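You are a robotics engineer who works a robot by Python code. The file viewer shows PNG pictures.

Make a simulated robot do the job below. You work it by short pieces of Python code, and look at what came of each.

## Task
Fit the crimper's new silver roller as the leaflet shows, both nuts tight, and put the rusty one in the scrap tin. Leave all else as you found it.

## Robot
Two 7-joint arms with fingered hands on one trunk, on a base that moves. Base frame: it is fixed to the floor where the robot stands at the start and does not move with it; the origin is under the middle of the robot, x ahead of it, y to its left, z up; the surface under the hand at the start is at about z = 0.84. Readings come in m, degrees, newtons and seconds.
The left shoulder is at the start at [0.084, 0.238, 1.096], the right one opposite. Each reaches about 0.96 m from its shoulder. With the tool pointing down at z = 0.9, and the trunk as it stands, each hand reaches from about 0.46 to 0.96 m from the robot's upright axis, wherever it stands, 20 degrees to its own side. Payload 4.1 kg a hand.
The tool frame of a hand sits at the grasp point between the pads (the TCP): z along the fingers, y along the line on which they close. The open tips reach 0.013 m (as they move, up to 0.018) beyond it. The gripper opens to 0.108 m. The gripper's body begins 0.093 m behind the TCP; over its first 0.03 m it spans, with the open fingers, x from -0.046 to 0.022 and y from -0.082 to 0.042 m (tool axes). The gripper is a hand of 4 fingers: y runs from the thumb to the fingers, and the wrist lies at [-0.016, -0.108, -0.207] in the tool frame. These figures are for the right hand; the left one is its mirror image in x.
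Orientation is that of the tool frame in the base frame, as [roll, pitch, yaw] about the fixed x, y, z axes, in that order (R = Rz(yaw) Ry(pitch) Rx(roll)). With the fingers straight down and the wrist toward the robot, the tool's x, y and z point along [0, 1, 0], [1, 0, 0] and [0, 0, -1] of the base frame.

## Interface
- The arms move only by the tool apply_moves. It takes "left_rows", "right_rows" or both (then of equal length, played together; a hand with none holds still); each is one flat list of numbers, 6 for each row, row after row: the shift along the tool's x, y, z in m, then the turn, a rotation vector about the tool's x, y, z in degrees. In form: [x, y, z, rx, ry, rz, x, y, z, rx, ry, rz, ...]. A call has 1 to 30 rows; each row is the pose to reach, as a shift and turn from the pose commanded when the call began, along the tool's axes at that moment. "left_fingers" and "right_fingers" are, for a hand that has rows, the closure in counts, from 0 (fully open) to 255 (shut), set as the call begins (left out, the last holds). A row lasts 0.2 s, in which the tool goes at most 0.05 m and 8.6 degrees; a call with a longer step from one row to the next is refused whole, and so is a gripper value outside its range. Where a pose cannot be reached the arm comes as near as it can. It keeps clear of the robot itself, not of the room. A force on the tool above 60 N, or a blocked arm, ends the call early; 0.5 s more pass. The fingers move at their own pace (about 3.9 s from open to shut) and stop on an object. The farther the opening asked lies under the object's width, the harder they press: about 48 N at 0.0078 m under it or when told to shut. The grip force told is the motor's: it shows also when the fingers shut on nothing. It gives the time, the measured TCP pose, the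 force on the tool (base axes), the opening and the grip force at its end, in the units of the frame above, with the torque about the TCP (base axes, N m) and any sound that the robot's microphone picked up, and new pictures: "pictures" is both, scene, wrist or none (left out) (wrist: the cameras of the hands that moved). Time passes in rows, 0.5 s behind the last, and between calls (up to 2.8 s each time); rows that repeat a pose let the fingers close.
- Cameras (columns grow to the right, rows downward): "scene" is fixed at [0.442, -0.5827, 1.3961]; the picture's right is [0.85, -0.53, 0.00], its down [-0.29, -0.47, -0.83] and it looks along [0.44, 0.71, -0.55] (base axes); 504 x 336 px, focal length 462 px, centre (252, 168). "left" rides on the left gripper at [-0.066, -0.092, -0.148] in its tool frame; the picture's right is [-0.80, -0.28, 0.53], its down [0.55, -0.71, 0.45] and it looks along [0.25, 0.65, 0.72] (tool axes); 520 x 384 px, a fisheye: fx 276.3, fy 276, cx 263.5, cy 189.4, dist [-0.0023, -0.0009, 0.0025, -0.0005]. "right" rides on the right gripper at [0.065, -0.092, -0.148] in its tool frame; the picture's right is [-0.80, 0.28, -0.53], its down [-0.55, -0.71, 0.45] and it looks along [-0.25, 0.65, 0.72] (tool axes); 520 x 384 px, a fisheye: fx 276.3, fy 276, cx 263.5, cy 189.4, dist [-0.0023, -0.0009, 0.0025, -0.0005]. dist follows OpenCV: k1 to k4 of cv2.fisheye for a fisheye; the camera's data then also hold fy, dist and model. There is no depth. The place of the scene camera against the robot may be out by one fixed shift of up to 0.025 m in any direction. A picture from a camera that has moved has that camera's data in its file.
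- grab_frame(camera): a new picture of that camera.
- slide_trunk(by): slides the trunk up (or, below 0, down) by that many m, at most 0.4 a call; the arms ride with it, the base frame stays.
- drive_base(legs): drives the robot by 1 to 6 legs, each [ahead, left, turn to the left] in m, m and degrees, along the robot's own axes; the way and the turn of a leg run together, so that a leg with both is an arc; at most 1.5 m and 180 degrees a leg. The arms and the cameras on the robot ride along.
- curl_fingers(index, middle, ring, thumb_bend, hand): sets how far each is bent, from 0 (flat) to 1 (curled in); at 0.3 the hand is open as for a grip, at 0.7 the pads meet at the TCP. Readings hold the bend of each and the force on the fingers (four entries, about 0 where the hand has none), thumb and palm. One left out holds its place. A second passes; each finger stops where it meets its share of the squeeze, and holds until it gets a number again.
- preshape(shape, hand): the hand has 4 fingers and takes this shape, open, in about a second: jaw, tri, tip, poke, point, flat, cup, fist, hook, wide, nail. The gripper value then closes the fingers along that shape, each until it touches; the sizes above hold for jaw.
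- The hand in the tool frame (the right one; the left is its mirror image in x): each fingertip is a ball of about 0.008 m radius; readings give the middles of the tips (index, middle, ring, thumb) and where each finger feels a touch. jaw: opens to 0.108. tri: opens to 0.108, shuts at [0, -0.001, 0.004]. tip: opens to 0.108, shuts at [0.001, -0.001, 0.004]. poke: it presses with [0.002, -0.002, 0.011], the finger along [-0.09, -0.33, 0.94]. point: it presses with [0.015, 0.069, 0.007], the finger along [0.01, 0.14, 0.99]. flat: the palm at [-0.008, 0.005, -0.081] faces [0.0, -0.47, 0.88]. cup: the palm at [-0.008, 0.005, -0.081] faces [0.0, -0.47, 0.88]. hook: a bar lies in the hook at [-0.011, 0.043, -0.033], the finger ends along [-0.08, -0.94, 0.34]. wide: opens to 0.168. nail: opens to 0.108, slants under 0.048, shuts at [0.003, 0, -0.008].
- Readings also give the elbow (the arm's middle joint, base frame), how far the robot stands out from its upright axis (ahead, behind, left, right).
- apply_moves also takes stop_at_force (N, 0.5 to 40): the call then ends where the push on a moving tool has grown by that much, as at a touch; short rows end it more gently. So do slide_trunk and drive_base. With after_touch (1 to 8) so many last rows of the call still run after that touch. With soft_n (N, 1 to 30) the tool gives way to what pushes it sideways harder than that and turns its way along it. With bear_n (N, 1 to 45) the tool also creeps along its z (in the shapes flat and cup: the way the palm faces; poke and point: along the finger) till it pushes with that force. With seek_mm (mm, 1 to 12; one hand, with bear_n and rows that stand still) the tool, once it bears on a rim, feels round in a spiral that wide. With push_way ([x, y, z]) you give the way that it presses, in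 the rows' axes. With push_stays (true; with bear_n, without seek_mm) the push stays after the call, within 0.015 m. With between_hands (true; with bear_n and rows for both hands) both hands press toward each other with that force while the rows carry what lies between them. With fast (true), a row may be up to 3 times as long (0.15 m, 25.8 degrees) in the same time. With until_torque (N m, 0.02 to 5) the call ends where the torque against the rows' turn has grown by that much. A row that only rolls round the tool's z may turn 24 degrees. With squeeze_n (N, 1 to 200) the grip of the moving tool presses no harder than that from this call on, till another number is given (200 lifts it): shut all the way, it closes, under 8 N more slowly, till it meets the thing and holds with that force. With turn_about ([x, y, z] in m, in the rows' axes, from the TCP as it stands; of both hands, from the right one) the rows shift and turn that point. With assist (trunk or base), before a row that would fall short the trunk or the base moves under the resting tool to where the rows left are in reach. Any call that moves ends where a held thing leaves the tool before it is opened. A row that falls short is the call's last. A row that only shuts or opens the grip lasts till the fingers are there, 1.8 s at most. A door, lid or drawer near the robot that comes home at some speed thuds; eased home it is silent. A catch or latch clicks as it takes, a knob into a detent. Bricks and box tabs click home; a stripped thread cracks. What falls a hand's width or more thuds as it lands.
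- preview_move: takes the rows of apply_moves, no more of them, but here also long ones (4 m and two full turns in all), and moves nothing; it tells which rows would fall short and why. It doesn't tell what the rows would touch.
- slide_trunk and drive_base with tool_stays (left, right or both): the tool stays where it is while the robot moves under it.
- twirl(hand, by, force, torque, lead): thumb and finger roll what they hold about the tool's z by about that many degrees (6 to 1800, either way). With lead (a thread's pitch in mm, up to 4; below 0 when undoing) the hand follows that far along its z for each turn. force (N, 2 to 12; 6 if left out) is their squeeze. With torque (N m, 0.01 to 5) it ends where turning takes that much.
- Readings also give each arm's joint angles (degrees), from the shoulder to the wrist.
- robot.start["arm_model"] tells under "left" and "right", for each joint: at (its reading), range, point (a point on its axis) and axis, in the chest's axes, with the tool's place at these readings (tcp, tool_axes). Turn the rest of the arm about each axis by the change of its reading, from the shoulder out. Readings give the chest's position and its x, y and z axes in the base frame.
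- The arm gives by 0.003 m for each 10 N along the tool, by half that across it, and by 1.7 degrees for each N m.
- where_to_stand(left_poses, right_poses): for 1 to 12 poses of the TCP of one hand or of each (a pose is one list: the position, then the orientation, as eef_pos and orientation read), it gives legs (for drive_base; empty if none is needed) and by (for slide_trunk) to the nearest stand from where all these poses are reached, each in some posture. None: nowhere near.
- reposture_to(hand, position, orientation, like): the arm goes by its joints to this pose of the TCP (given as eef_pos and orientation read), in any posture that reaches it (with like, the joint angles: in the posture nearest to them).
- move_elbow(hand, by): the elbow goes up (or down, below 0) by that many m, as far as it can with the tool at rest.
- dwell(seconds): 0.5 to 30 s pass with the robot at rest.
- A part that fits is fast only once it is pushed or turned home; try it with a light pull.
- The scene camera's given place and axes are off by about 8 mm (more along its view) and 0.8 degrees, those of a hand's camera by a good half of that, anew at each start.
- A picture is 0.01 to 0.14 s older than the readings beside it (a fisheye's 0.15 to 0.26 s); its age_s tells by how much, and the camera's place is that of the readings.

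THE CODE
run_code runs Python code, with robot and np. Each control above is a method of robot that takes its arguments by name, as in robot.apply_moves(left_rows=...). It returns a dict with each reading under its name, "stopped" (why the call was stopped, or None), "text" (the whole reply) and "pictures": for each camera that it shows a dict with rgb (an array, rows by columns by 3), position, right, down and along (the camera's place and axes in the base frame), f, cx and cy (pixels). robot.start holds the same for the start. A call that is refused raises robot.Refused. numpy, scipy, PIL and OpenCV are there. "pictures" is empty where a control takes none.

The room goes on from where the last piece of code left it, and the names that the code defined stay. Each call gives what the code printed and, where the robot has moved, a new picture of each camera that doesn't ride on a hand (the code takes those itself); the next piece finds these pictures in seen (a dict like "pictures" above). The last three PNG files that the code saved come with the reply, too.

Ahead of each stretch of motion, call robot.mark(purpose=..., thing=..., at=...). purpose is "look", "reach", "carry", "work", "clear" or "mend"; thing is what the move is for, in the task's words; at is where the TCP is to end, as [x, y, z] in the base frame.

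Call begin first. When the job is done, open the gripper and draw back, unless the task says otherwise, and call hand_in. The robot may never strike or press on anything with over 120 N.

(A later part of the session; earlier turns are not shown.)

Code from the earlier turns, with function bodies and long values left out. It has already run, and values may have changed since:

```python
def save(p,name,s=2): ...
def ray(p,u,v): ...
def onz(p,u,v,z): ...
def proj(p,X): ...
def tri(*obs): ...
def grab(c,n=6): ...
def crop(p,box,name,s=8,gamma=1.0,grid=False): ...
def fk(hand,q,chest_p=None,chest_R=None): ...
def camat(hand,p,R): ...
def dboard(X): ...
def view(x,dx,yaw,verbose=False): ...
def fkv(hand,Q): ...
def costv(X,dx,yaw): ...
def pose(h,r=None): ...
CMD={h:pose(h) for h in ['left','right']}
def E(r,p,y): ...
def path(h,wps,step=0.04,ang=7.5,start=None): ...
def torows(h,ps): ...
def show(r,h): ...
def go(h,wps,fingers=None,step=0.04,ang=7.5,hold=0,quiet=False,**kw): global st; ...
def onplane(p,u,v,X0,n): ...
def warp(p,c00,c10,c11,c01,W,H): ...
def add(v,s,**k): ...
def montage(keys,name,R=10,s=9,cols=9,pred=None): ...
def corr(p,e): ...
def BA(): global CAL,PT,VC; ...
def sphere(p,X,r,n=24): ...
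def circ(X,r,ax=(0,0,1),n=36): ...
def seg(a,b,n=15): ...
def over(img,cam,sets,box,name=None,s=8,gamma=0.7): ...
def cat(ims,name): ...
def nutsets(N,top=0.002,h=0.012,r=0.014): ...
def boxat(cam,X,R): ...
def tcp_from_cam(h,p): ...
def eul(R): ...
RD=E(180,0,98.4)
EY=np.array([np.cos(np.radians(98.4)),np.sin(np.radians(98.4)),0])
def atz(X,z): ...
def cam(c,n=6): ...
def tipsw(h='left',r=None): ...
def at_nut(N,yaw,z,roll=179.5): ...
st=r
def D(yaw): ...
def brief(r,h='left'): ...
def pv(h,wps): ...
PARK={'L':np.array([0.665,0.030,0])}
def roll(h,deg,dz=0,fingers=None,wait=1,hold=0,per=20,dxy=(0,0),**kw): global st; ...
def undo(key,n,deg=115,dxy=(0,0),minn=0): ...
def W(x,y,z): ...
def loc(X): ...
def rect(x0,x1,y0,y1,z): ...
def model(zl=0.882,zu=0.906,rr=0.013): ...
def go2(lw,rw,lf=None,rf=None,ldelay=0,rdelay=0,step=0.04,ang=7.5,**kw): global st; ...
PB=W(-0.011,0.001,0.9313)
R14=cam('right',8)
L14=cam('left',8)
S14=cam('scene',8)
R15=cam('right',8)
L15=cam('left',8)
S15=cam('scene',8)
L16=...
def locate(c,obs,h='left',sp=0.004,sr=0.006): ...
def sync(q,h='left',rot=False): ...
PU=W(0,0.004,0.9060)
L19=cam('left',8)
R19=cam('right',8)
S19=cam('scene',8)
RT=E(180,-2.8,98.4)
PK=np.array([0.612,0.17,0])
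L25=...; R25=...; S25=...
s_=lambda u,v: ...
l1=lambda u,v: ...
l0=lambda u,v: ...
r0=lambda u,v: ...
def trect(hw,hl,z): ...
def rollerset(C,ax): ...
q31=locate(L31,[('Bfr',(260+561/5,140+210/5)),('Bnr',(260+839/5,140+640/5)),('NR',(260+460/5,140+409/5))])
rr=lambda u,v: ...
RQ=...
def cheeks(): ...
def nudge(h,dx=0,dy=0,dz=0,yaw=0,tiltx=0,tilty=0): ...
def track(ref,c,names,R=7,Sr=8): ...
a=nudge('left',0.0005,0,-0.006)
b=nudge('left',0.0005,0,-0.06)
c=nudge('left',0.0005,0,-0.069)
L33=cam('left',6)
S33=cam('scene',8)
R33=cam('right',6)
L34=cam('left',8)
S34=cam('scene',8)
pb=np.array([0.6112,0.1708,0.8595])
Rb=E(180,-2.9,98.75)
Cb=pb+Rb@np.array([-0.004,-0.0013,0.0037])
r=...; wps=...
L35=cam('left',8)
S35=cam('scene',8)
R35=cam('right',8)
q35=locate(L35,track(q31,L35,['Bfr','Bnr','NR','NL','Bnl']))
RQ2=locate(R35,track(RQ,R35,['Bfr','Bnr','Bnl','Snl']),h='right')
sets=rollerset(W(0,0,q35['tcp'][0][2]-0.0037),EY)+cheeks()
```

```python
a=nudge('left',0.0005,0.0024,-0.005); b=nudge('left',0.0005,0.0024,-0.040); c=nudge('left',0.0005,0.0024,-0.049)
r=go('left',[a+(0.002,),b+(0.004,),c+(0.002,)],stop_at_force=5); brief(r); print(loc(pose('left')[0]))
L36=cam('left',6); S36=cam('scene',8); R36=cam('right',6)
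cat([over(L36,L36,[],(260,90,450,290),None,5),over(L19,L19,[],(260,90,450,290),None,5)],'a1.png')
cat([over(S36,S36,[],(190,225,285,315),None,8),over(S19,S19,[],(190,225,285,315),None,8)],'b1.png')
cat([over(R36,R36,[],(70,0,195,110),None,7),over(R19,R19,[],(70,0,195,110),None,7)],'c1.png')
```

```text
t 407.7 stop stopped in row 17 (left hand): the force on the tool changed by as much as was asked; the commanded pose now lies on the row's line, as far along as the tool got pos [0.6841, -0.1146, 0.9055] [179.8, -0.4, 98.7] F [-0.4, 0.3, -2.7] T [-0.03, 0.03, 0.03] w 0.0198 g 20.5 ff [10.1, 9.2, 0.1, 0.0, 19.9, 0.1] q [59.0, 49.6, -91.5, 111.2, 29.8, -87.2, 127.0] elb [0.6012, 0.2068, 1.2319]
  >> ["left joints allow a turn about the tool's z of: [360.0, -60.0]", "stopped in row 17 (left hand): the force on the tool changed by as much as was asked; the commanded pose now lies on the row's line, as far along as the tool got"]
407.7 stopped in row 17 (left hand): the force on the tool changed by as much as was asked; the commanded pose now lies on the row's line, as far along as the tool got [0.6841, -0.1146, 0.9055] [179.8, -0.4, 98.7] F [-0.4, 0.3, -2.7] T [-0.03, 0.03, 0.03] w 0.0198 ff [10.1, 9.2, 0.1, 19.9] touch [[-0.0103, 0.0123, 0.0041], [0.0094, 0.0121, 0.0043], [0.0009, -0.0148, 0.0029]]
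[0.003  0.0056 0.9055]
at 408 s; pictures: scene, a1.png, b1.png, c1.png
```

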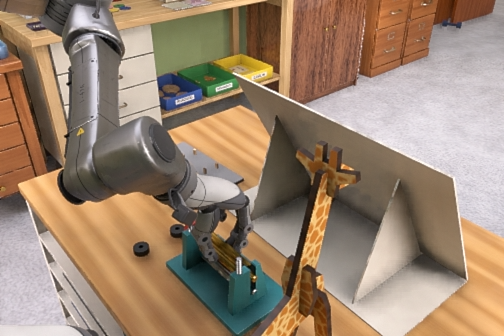

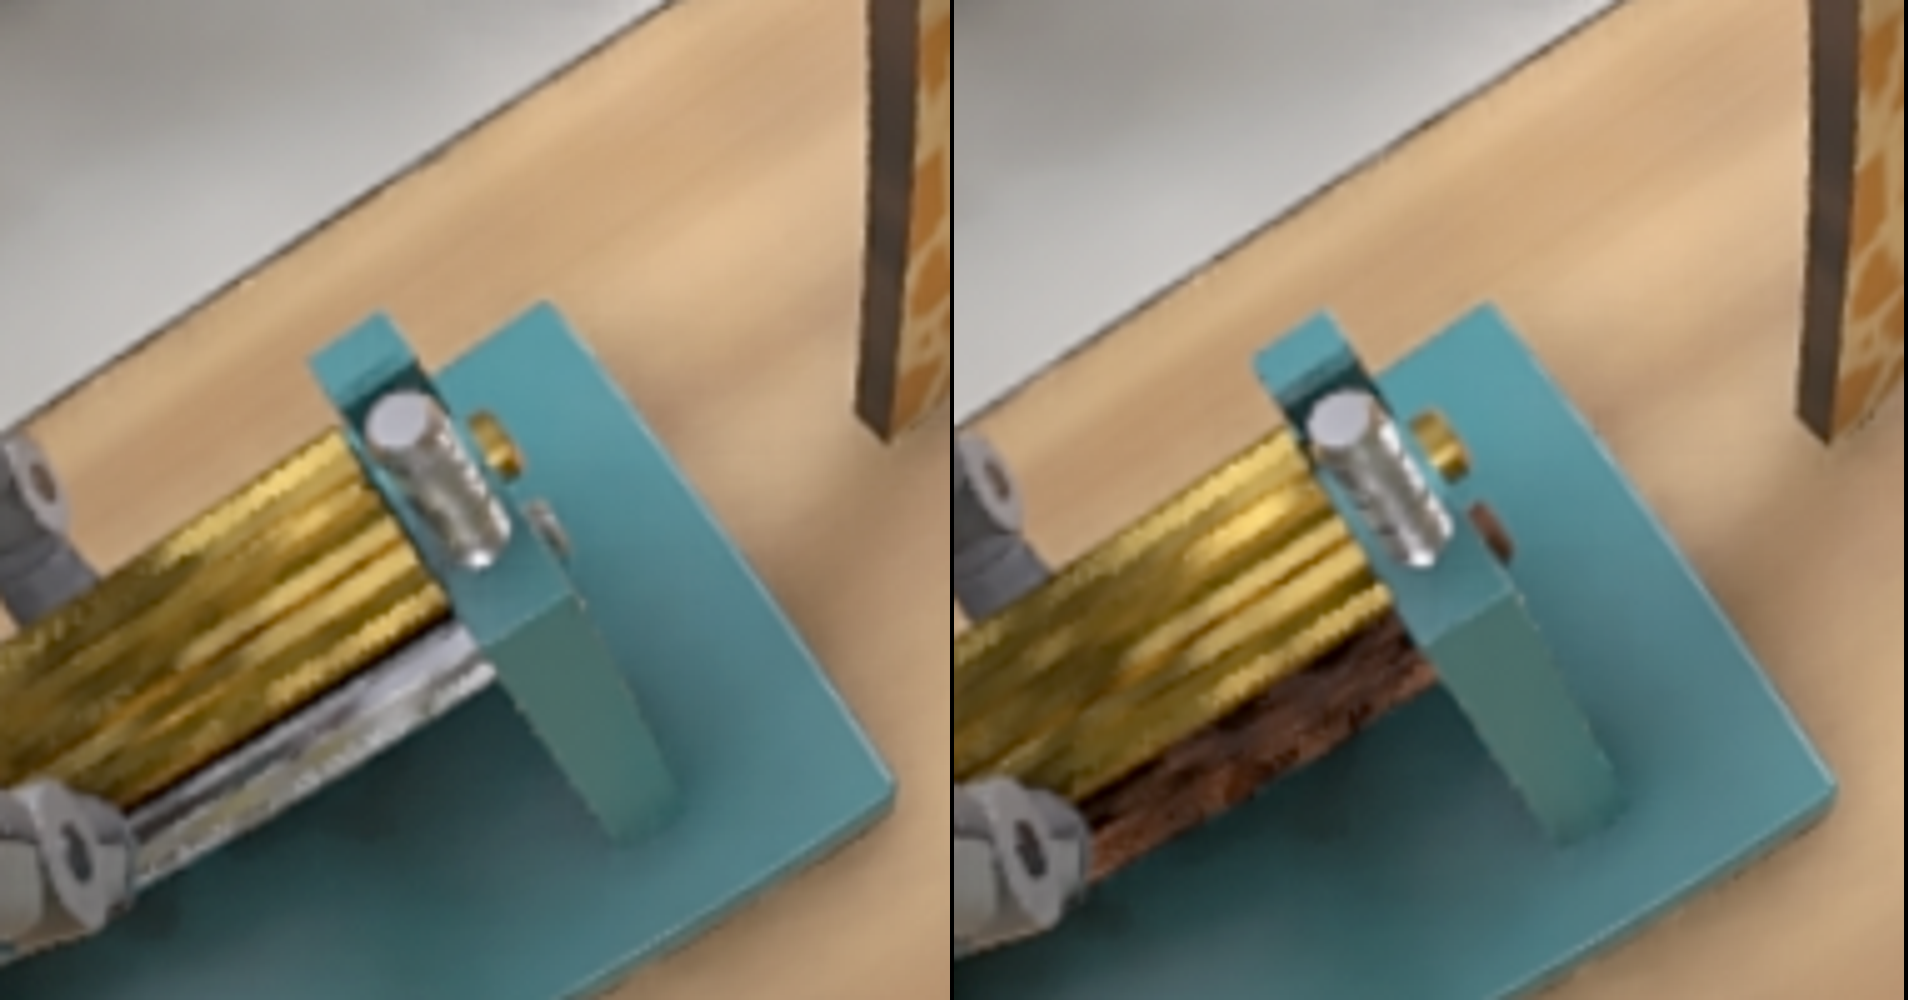

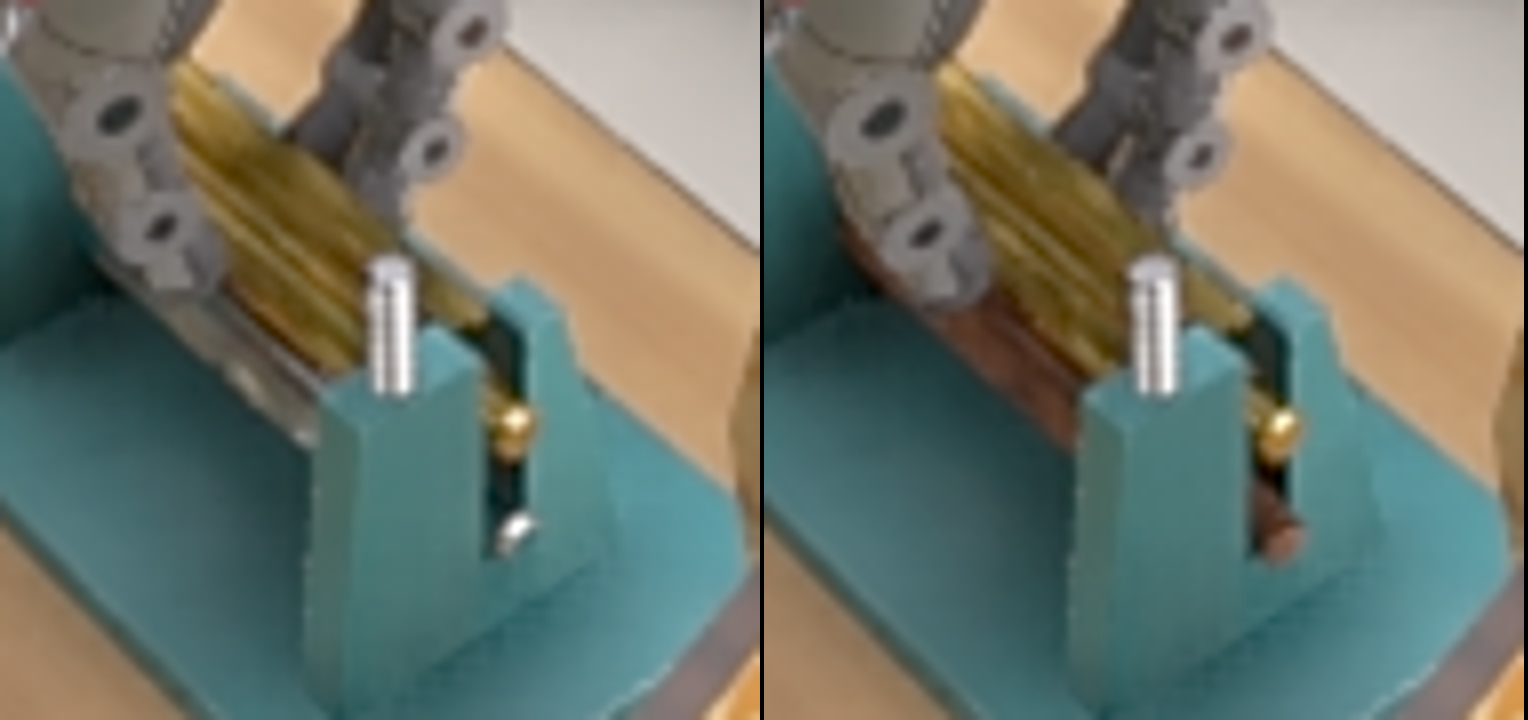

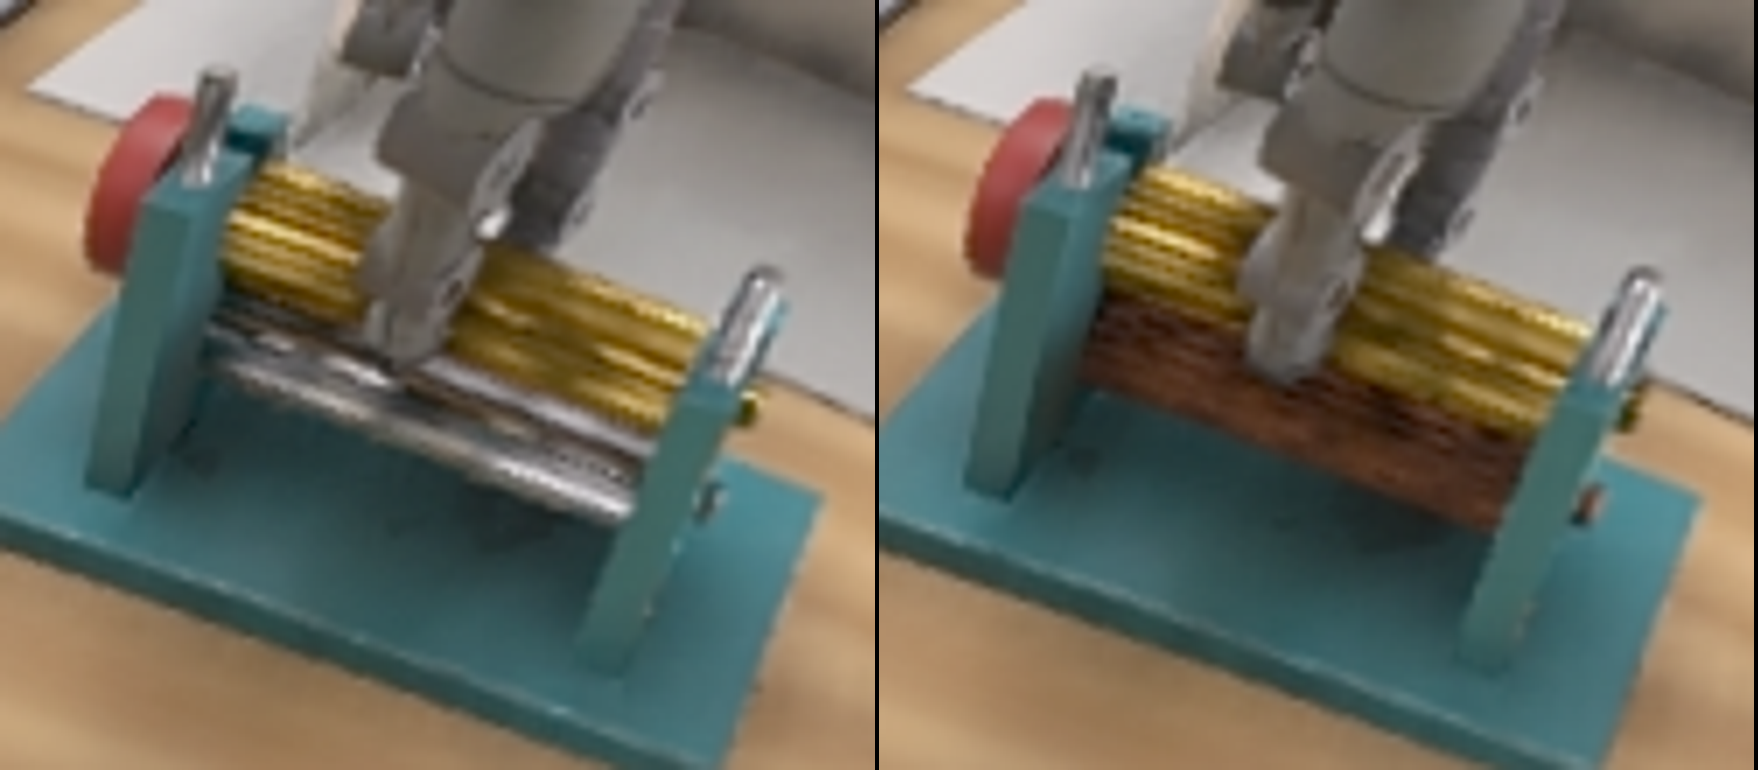

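```python
CMD['left']=(W(0.0015,0.005,0.9058),E(179.8,-0.4,98.7))
robot.mark(purpose='clear',thing='brass roller',at=[0.62,0.15,0.99])
r=go('left',[nudge('left',0,0,-0.0008)],fingers=150,hold=3,quiet=True); brief(r)
robot.mark(purpose='carry',thing='top bar of the crimper',at=list(PB))
r=go2([(W(0.001,0.005,0.94),RD,0.02),(W(0,0.015,0.985),RD,0.03),([0.62,0.15,0.99],D(70))],[([0.56,-0.17,1.03],D(94),0.035),(PB+[-0.003,0,0.065],RD,0.035),(PB+[0,0,0.031],RD,0.012)],rdelay=5,lf=150)
L37=cam('left',8); S37=cam('scene',8); R37=cam('right',8); brief(st,'right'); print(tcp_from_cam('right',R37['raw'])[0],tcp_from_cam('right',R15['raw'])[0])
cat([over(R37,R37,[],(130,150,270,290),None,7),over(R15,R15,[],(130,150,270,290),None,7)],'a1.png')
cat([over(S37,S37,[],(170,195,275,300),None,8),over(S15,S15,[],(170,195,275,300),None,8)],'b1.png')
cat([over(L37,L37,[],(360,0,480,130),None,7),over(L15,L15,[],(360,0,480,130),None,7)],'c1.png')
```

```text
410.2 None [0.6829, -0.1141, 0.9051] [179.8, -0.2, 98.8] F [0.12, 0.13, -0.12] T [0.02, 0.0, 0.01] w 0.0445 ff [0.0, 0.0, 0.0, 0.0] touch []
t 415.1 stop None pos [0.6216, 0.1515, 0.989] [-180.0, -0.1, 70.1] F [-0.4, 0.1, 0.8] T [0.02, -0.02, 0.02] w 0.0445 g 0.1 ff [0.0, 0.1, 0.1, 0.0, 0.0, 0.0] q [41.5, 101.5, -94.3, 138.4, 0.5, -46.5, 108.5] elb [0.4609, 0.4668, 1.4011]
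  >> ["left joints allow a turn about the tool's z of: [360.0, -90.0]", "right joints allow a turn about the tool's z of: [80.0, -20.0]"]
t 415.1 stop None pos [0.6687, -0.1186, 0.9655] [179.5, 0.1, 98.5] F [0.7, 0.1, -1.2] T [0.0, 0.0, 0.02] w 0.0389 g 11.8 ff [6.1, 5.6, 0.1, 0.0, 11.7, 0.1] q [74.1, 10.4, -73.5, 70.5, -131.2, 55.1, -136.6] elb [0.3385, -0.3931, 1.2384]
  >> ["left joints allow a turn about the tool's z of: [360.0, -90.0]", "right joints allow a turn about the tool's z of: [80.0, -20.0]"]
415.1 None [0.6687, -0.1186, 0.9655] [179.5, 0.1, 98.5] F [0.7, 0.1, -1.2] T [0.0, 0.0, 0.02] w 0.0389 ff [6.1, 5.6, 0.1, 11.7] touch [[0.0102, 0.0216, 0.0042], [-0.0103, 0.0234, 0.0044], [-0.0021, -0.0224, 0.0028]]
[ 0.6689 -0.1187  0.9645] [ 0.6712 -0.1222  0.9615]
at 415 s; pictures: scene, a1.png, b1.png, c1.png
```

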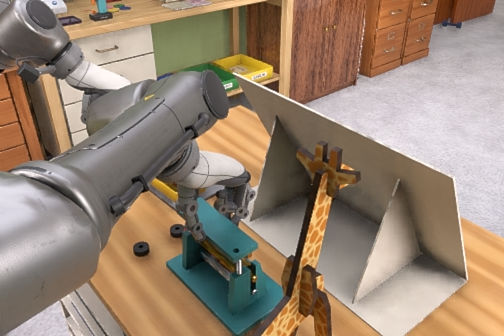

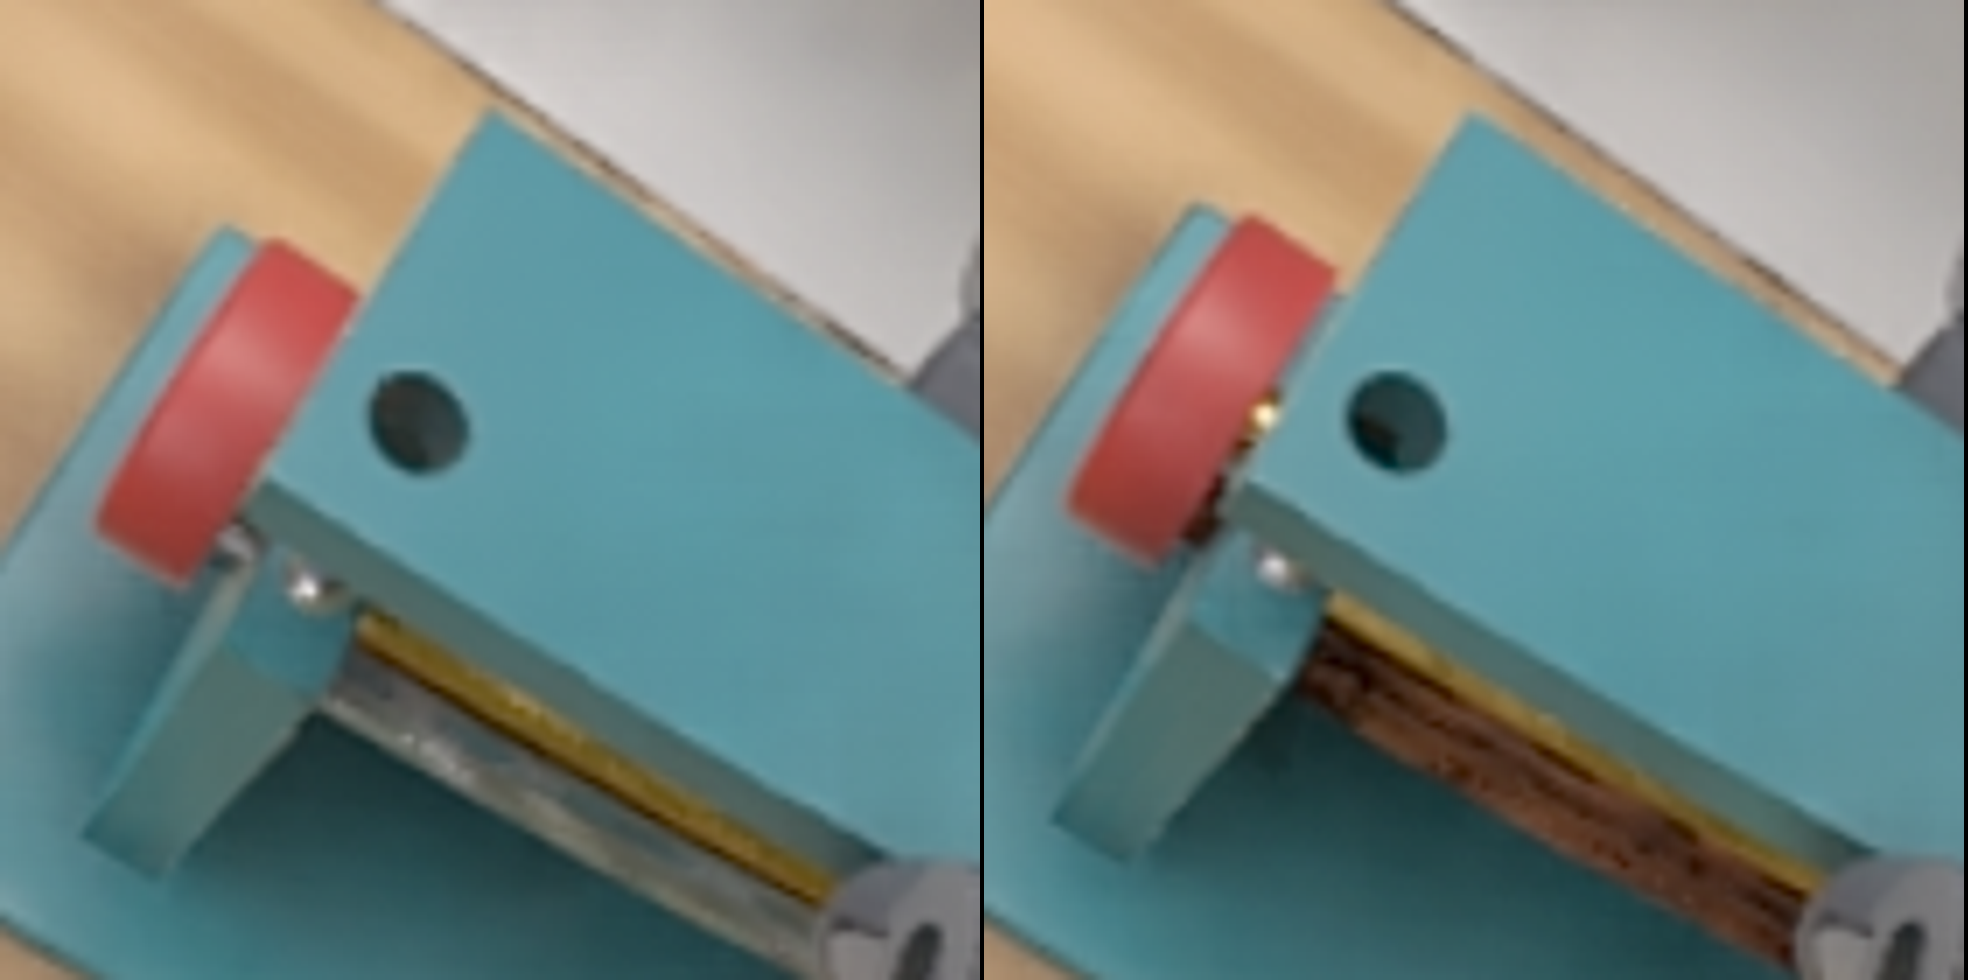

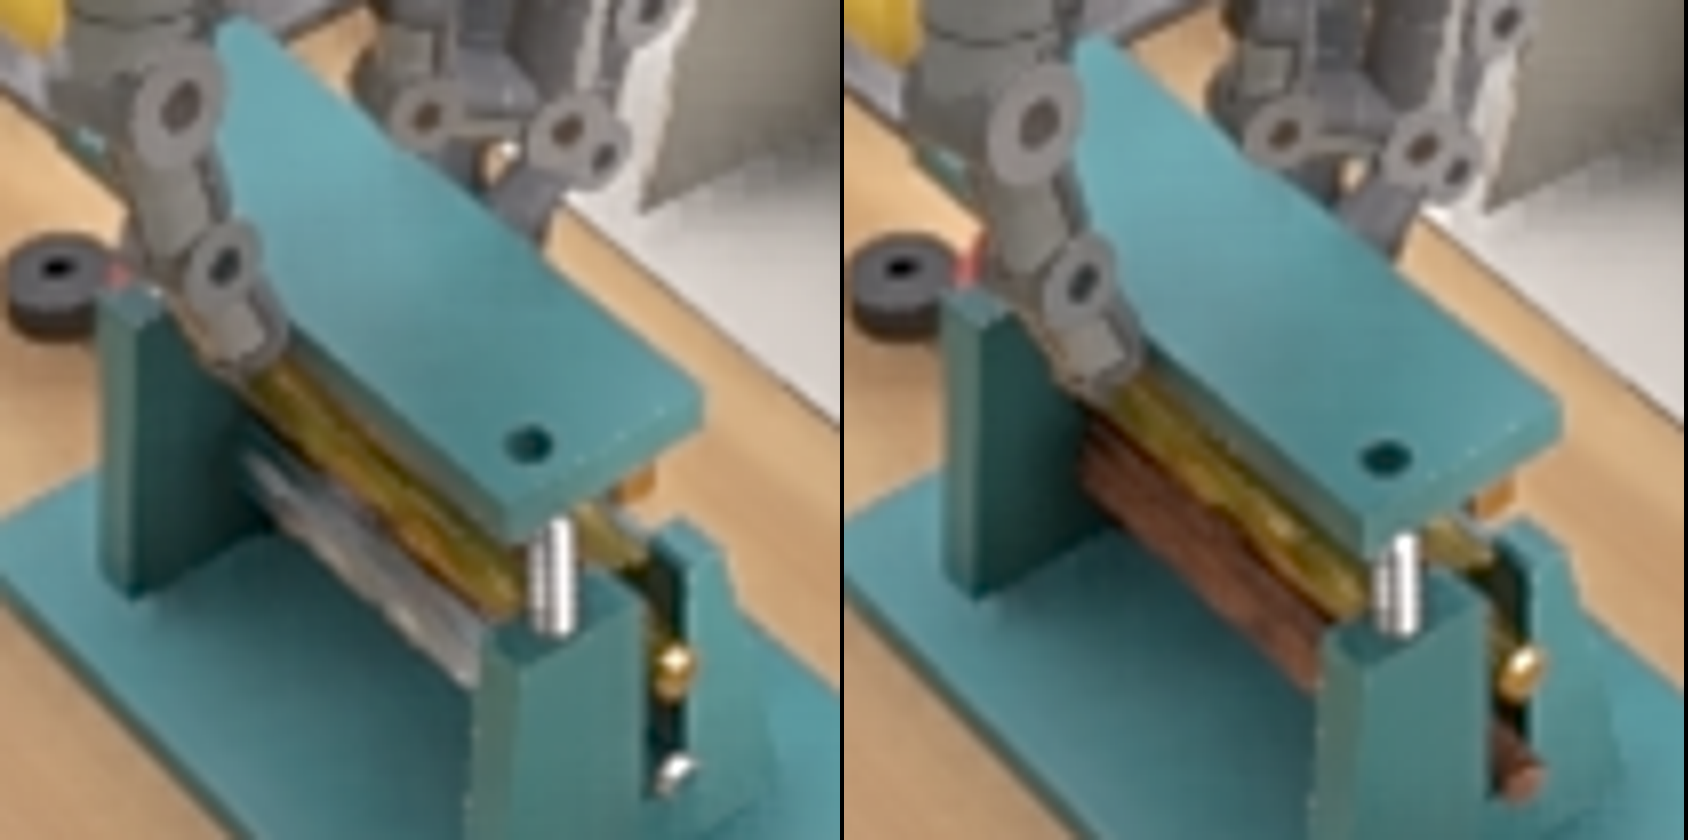

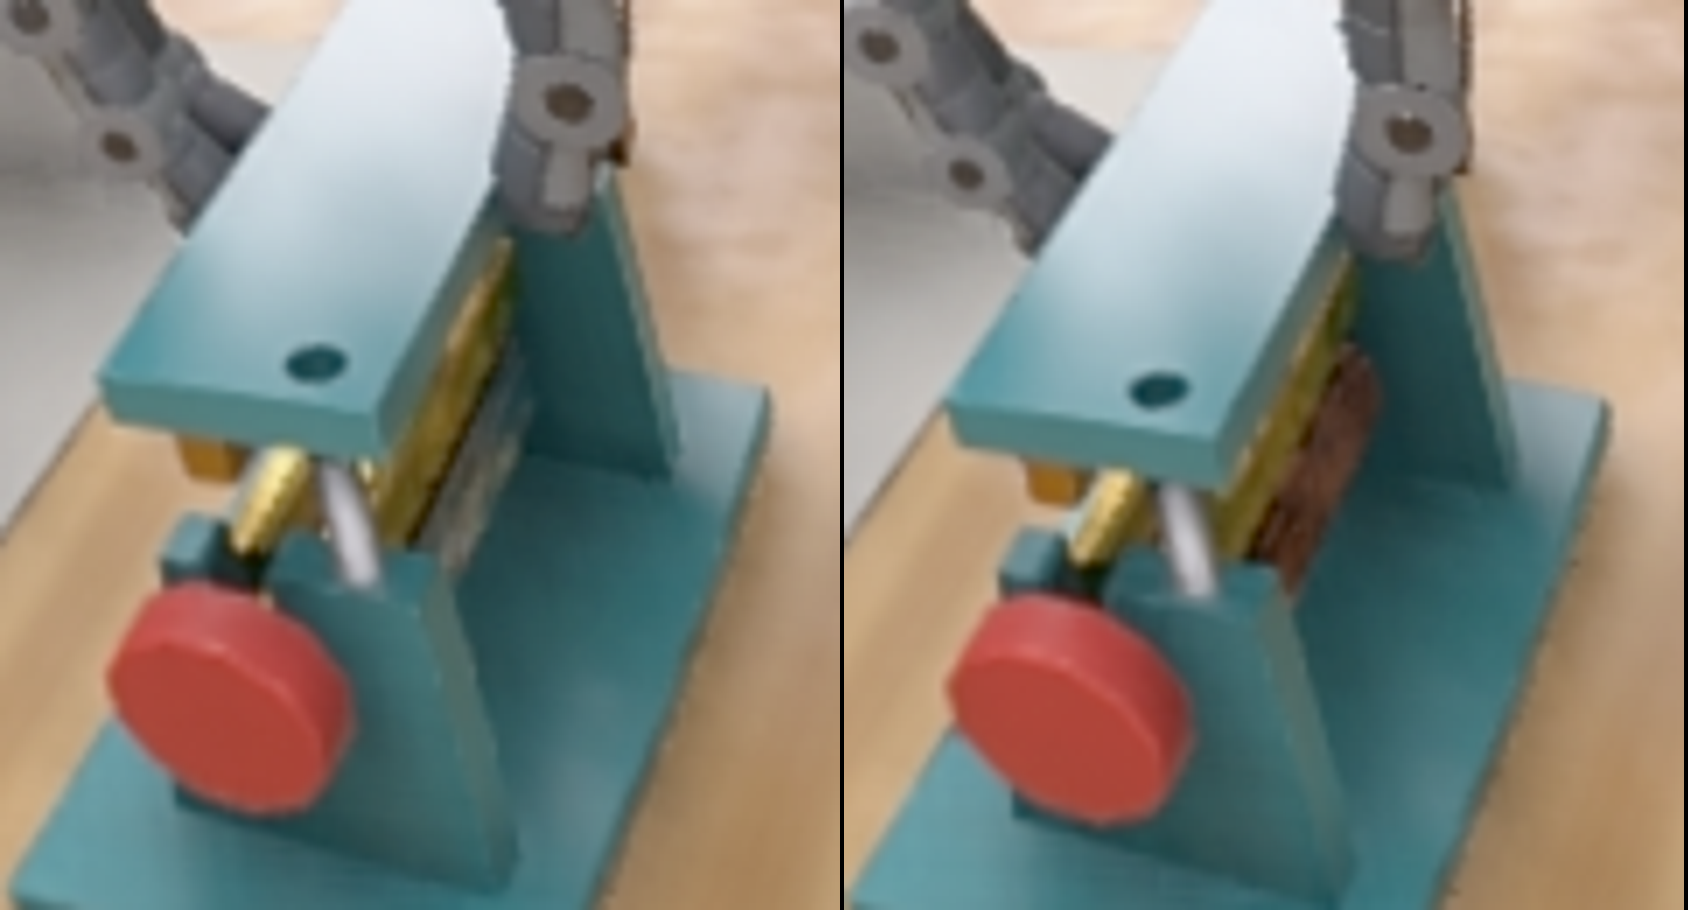

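```python
r=go('right',[nudge('right',0.0011,-0.0027,-0.0045,0,0,0.3)],step=0.003,hold=1); brief(r,'right')
L38=cam('left',8); S38=cam('scene',10); R38=cam('right',8)
q16=locate(L16,[('NL',(360+322/7,458/7)),('NR',(360+521/7,72/7)),('Bnr',(360+765/7,397/7)),('Bfl',(300+302/5,641/5)),('Bnl',(300+667/5,763/5))])
q38=locate(L38,track(q16,L38,['Bnr','Bfl','Bnl','F1']))
def barset(z): return [rect(-0.033,0.0112,-0.069,0.069,z),np.vstack([circ(W(-0.021,y,z),0.0037) for y in (-.06,.06)]),np.vstack([circ(W(-0.021,y,0.9237),0.0032) for y in (-.06,.06)])]
zb=0.9317+(pose('right')[0][2]-0.9315); print(zb)
q15=locate(L15,track(q16,L15,['Bnr','Bfl','Bnl','F1']))
cat([over(R38,R38,[],(130,150,270,290),None,7),over(R15,R15,[],(130,150,270,290),None,7)],'a1.png')
cat([over(S38,VC['S'],barset(zb),(205,230,270,290),None,14),over(S14,VC['S'],barset(0.9317),(205,230,270,290),None,14)],'b1.png')
cat([over(L38,q38,barset(zb),(368,30,438,100),None,13),over(L14,q15,barset(0.9317),(368,30,438,100),None,13)],'c1.png')
```

```text
t 416.1 stop None pos [0.6708, -0.1211, 0.9609] [179.8, -0.1, 98.6] F [-0.3, 0.6, -2.3] T [0.0, -0.02, -0.01] w 0.0389 g 12.3 ff [6.1, 5.6, 0.0, 0.0, 11.7, 0.0] q [73.9, 10.3, -73.6, 69.6, -130.9, 54.4, -137.5] elb [0.34, -0.3947, 1.236]
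  >> ["right joints allow a turn about the tool's z of: [80.0, -20.0]"]
416.1 None [0.6708, -0.1211, 0.9609] [179.8, -0.1, 98.6] F [-0.3, 0.6, -2.3] T [0.0, -0.02, -0.01] w 0.0389 ff [6.1, 5.6, 0.0, 11.7] touch [[0.0103, 0.0222, 0.0042], [-0.0094, 0.0226, 0.0053], [-0.0019, -0.0224, 0.0031]]
res px [ 0.1  0.   0.1 -0.4  0.1  0.3  0.1  0.5 -0.4 -0.4] tcp [0.6198 0.1507 0.9912] local [-0.0219  0.2775  0.9912] [179.83  -0.13  69.89]
res px [-0.   0.  -0.  -0.1  0.   0.1 -0.   0. ] tcp [0.6211 0.1515 0.9884] local [-0.0205  0.2781  0.9884] [179.84  -0.03  70.  ]
0.9611
res px [ 0.   0.1 -0.  -0.   0.   0.  -0.1 -0.2] tcp [0.6201 0.1511 0.9908] local [-0.0216  0.2778  0.9908] [179.83  -0.11  69.9 ]
at 416 s; pictures: scene, a1.png, b1.png, c1.png
```

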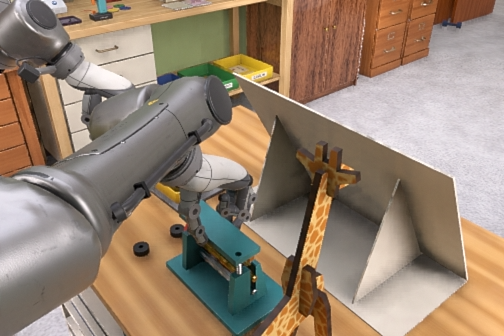

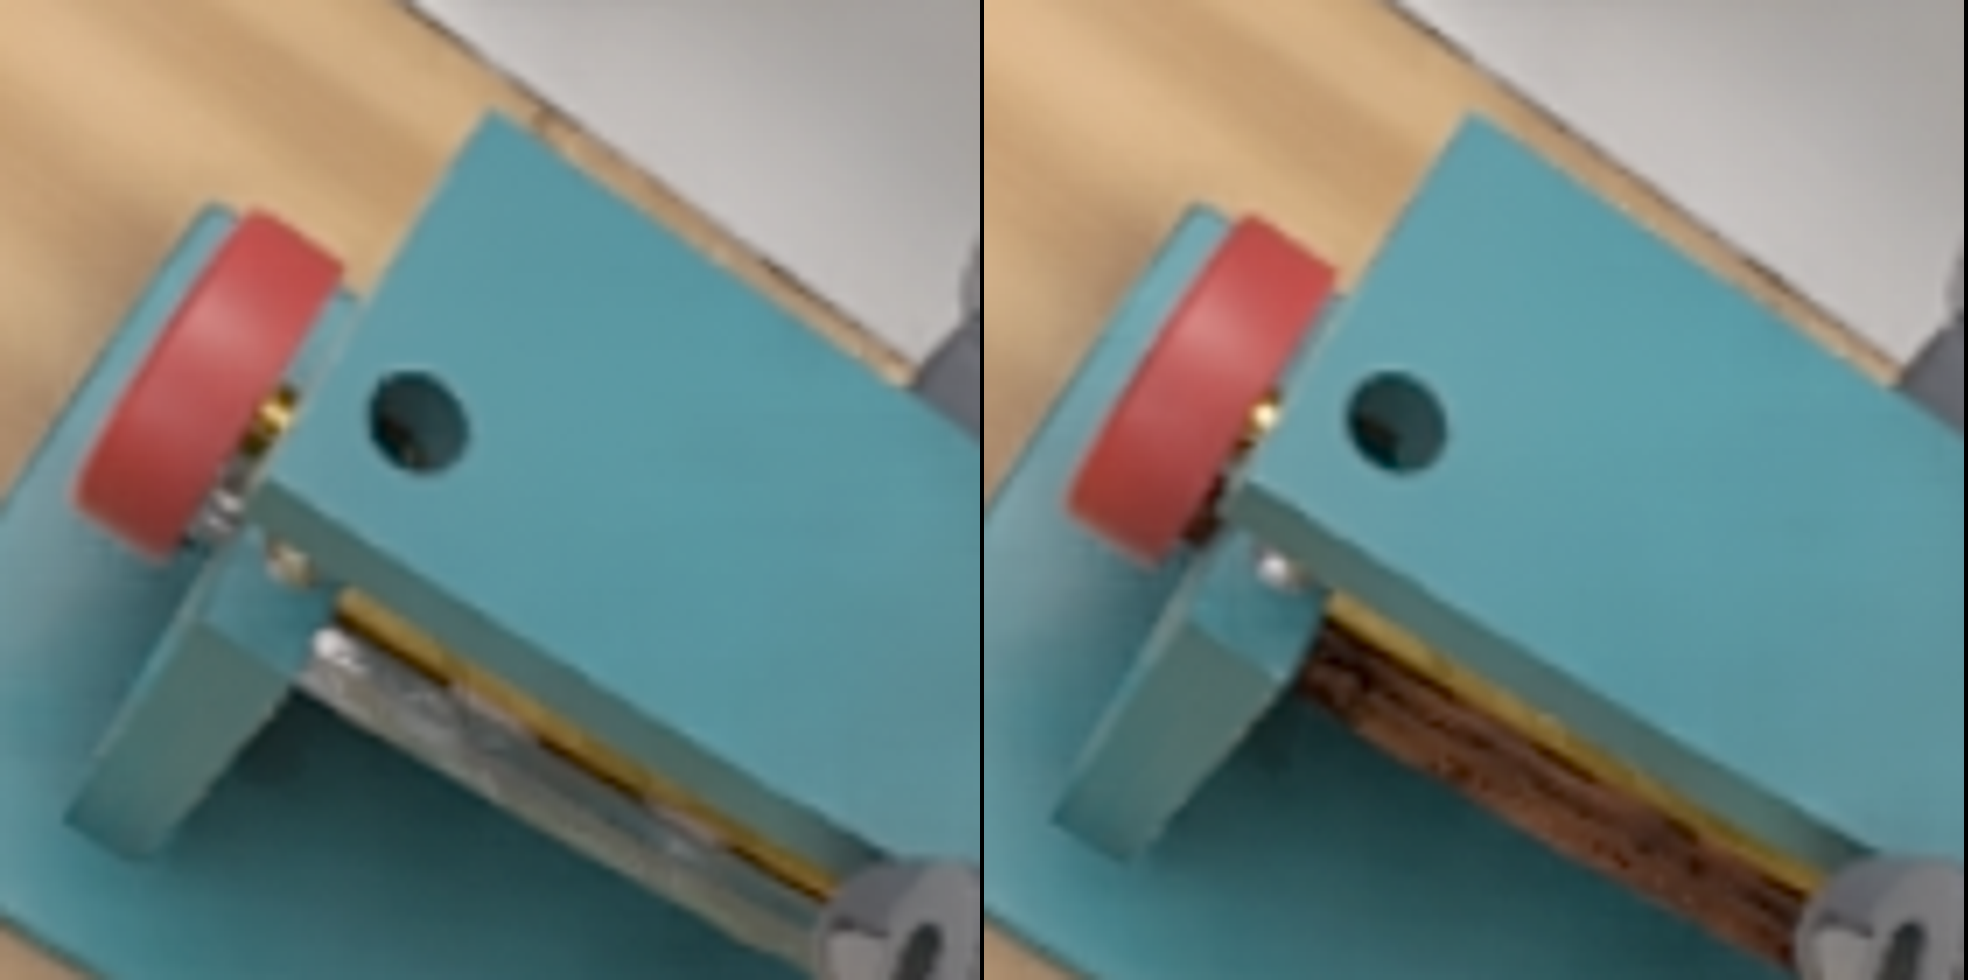

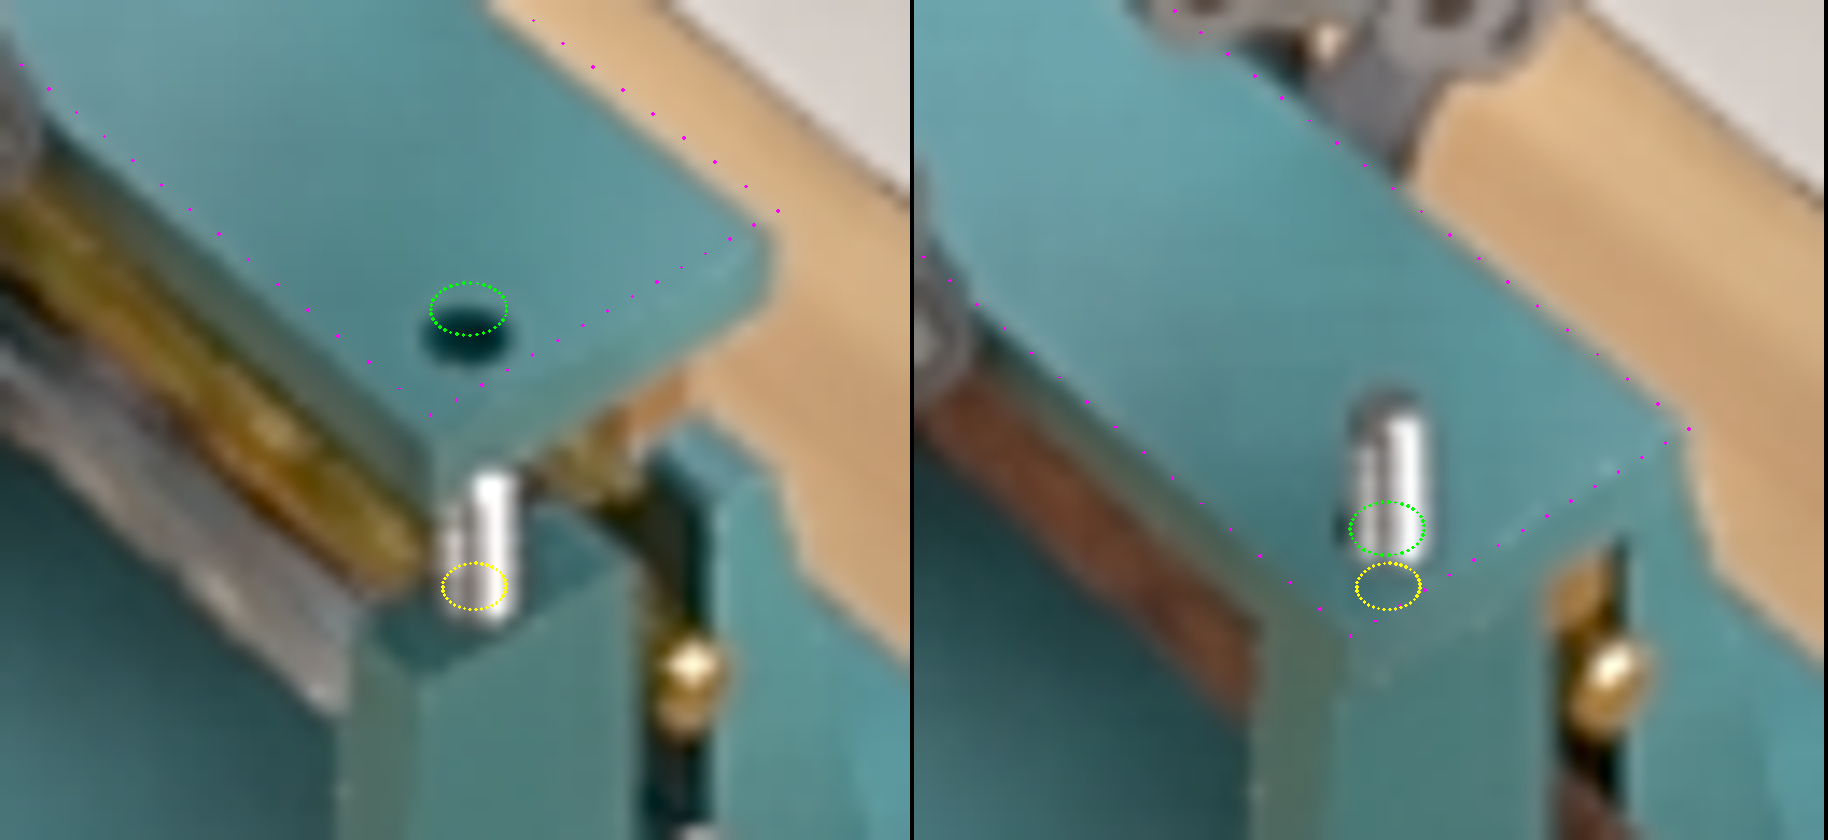

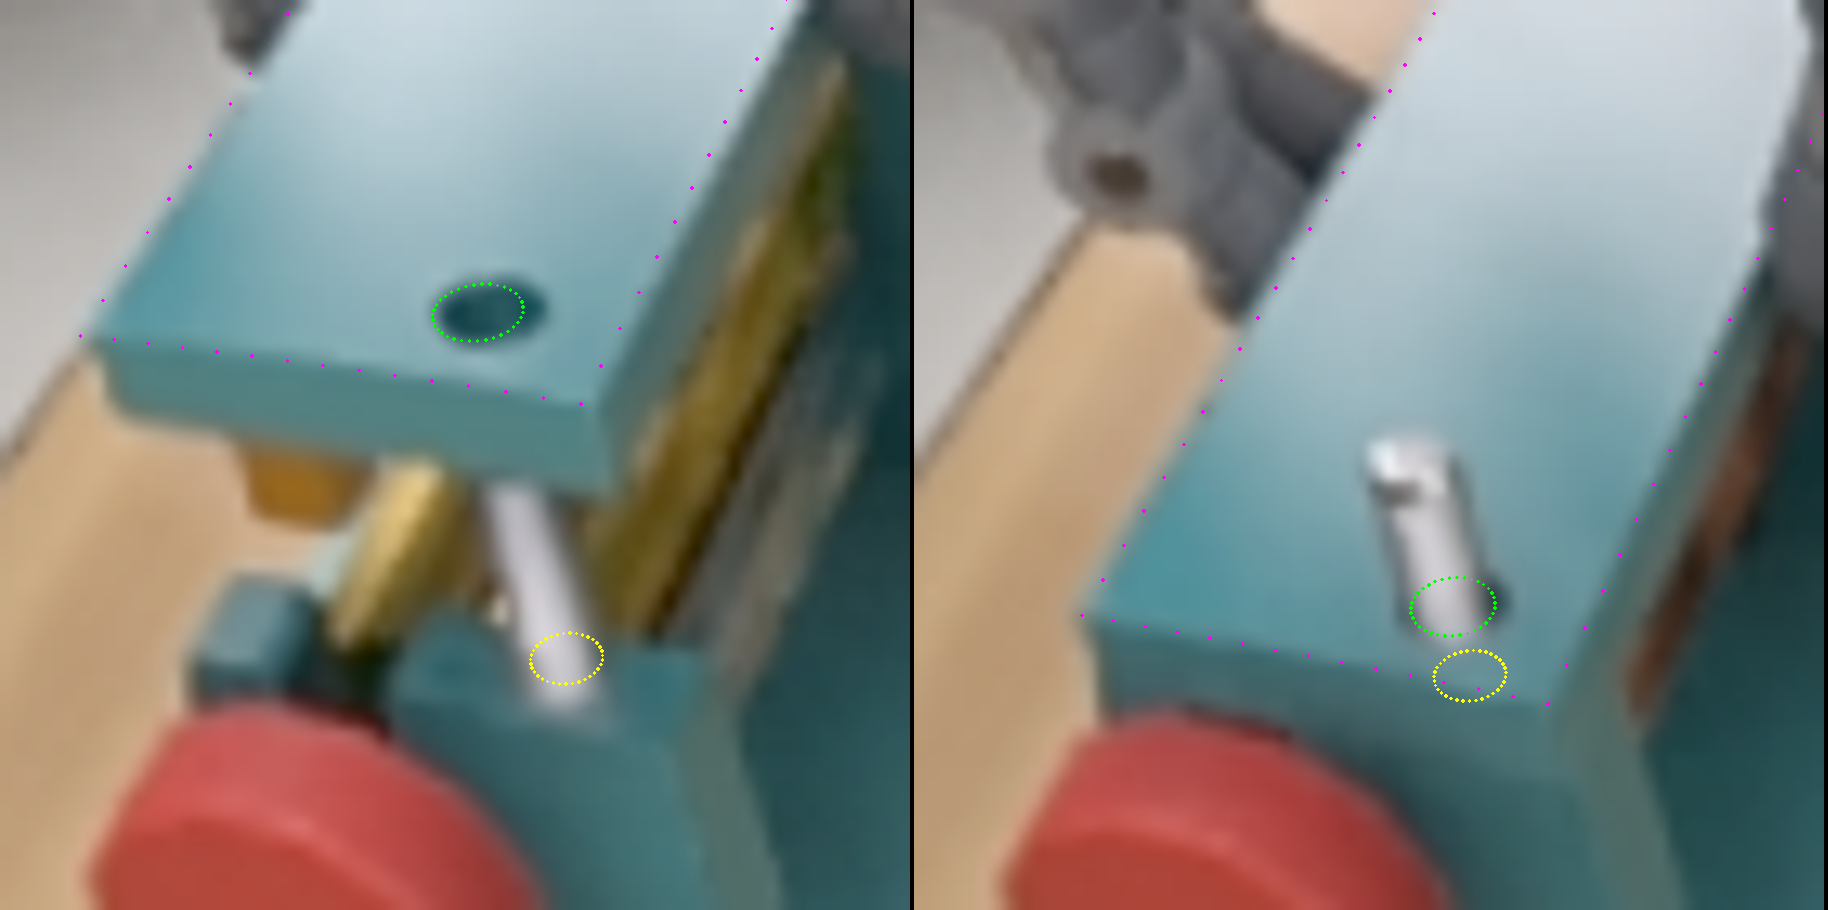

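```python
a=nudge('right',0.0007,0,-0.003,0,-1.0); b=nudge('right',0.0007,0,-0.010,0,-1.0); c=nudge('right',0.0007,0,-0.033,0,-0.8)
r=go('right',[a+(0.0015,),b+(0.002,),c+(0.003,)],stop_at_force=5); brief(r,'right')
L39=cam('left',8); S39=cam('scene',10); R39=cam('right',8)
cat([over(R39,R39,[],(130,130,270,270),None,7),over(R14,R14,[],(130,130,270,270),None,7)],'a1.png')
cat([over(S39,VC['S'],barset(0.9317),(205,230,270,290),None,14),over(S14,VC['S'],barset(0.9317),(205,230,270,290),None,14)],'b1.png')
cat([over(L39,q38,barset(0.9317),(368,30,438,100),None,13),over(L14,q15,barset(0.9317),(368,30,438,100),None,13)],'c1.png')
```

```text
t 419.8 stop stopped in row 15 (right hand): the force on the tool changed by as much as was asked; the commanded pose now lies on the row's line, as far along as the tool got pos [0.6718, -0.1218, 0.9333] [179.9, 0.5, 98.6] F [1.1, -0.3, 0.0] T [-0.01, -0.02, -0.01] w 0.0391 g 12.2 ff [6.2, 6.2, 0.0, 0.1, 11.7, 0.0] q [72.4, 8.7, -75.3, 66.7, -132.5, 52.2, -137.5] elb [0.3366, -0.3837, 1.2252]
  >> ["right joints allow a turn about the tool's z of: [70.0, -20.0]", "stopped in row 15 (right hand): the force on the tool changed by as much as was asked; the commanded pose now lies on the row's line, as far along as the tool got"]
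419.8 stopped in row 15 (right hand): the force on the tool changed by as much as was asked; the commanded pose now lies on the row's line, as far along as the tool got [0.6718, -0.1218, 0.9333] [179.9, 0.5, 98.6] F [1.1, -0.3, 0.0] T [-0.01, -0.02, -0.01] w 0.0391 ff [6.2, 6.2, 0.0, 11.7] touch [[0.0102, 0.0233, 0.0039], [-0.01, 0.0235, 0.0053], [-0.0022, -0.0213, 0.0024]]
at 420 s; pictures: scene, a1.png, b1.png, c1.png
```

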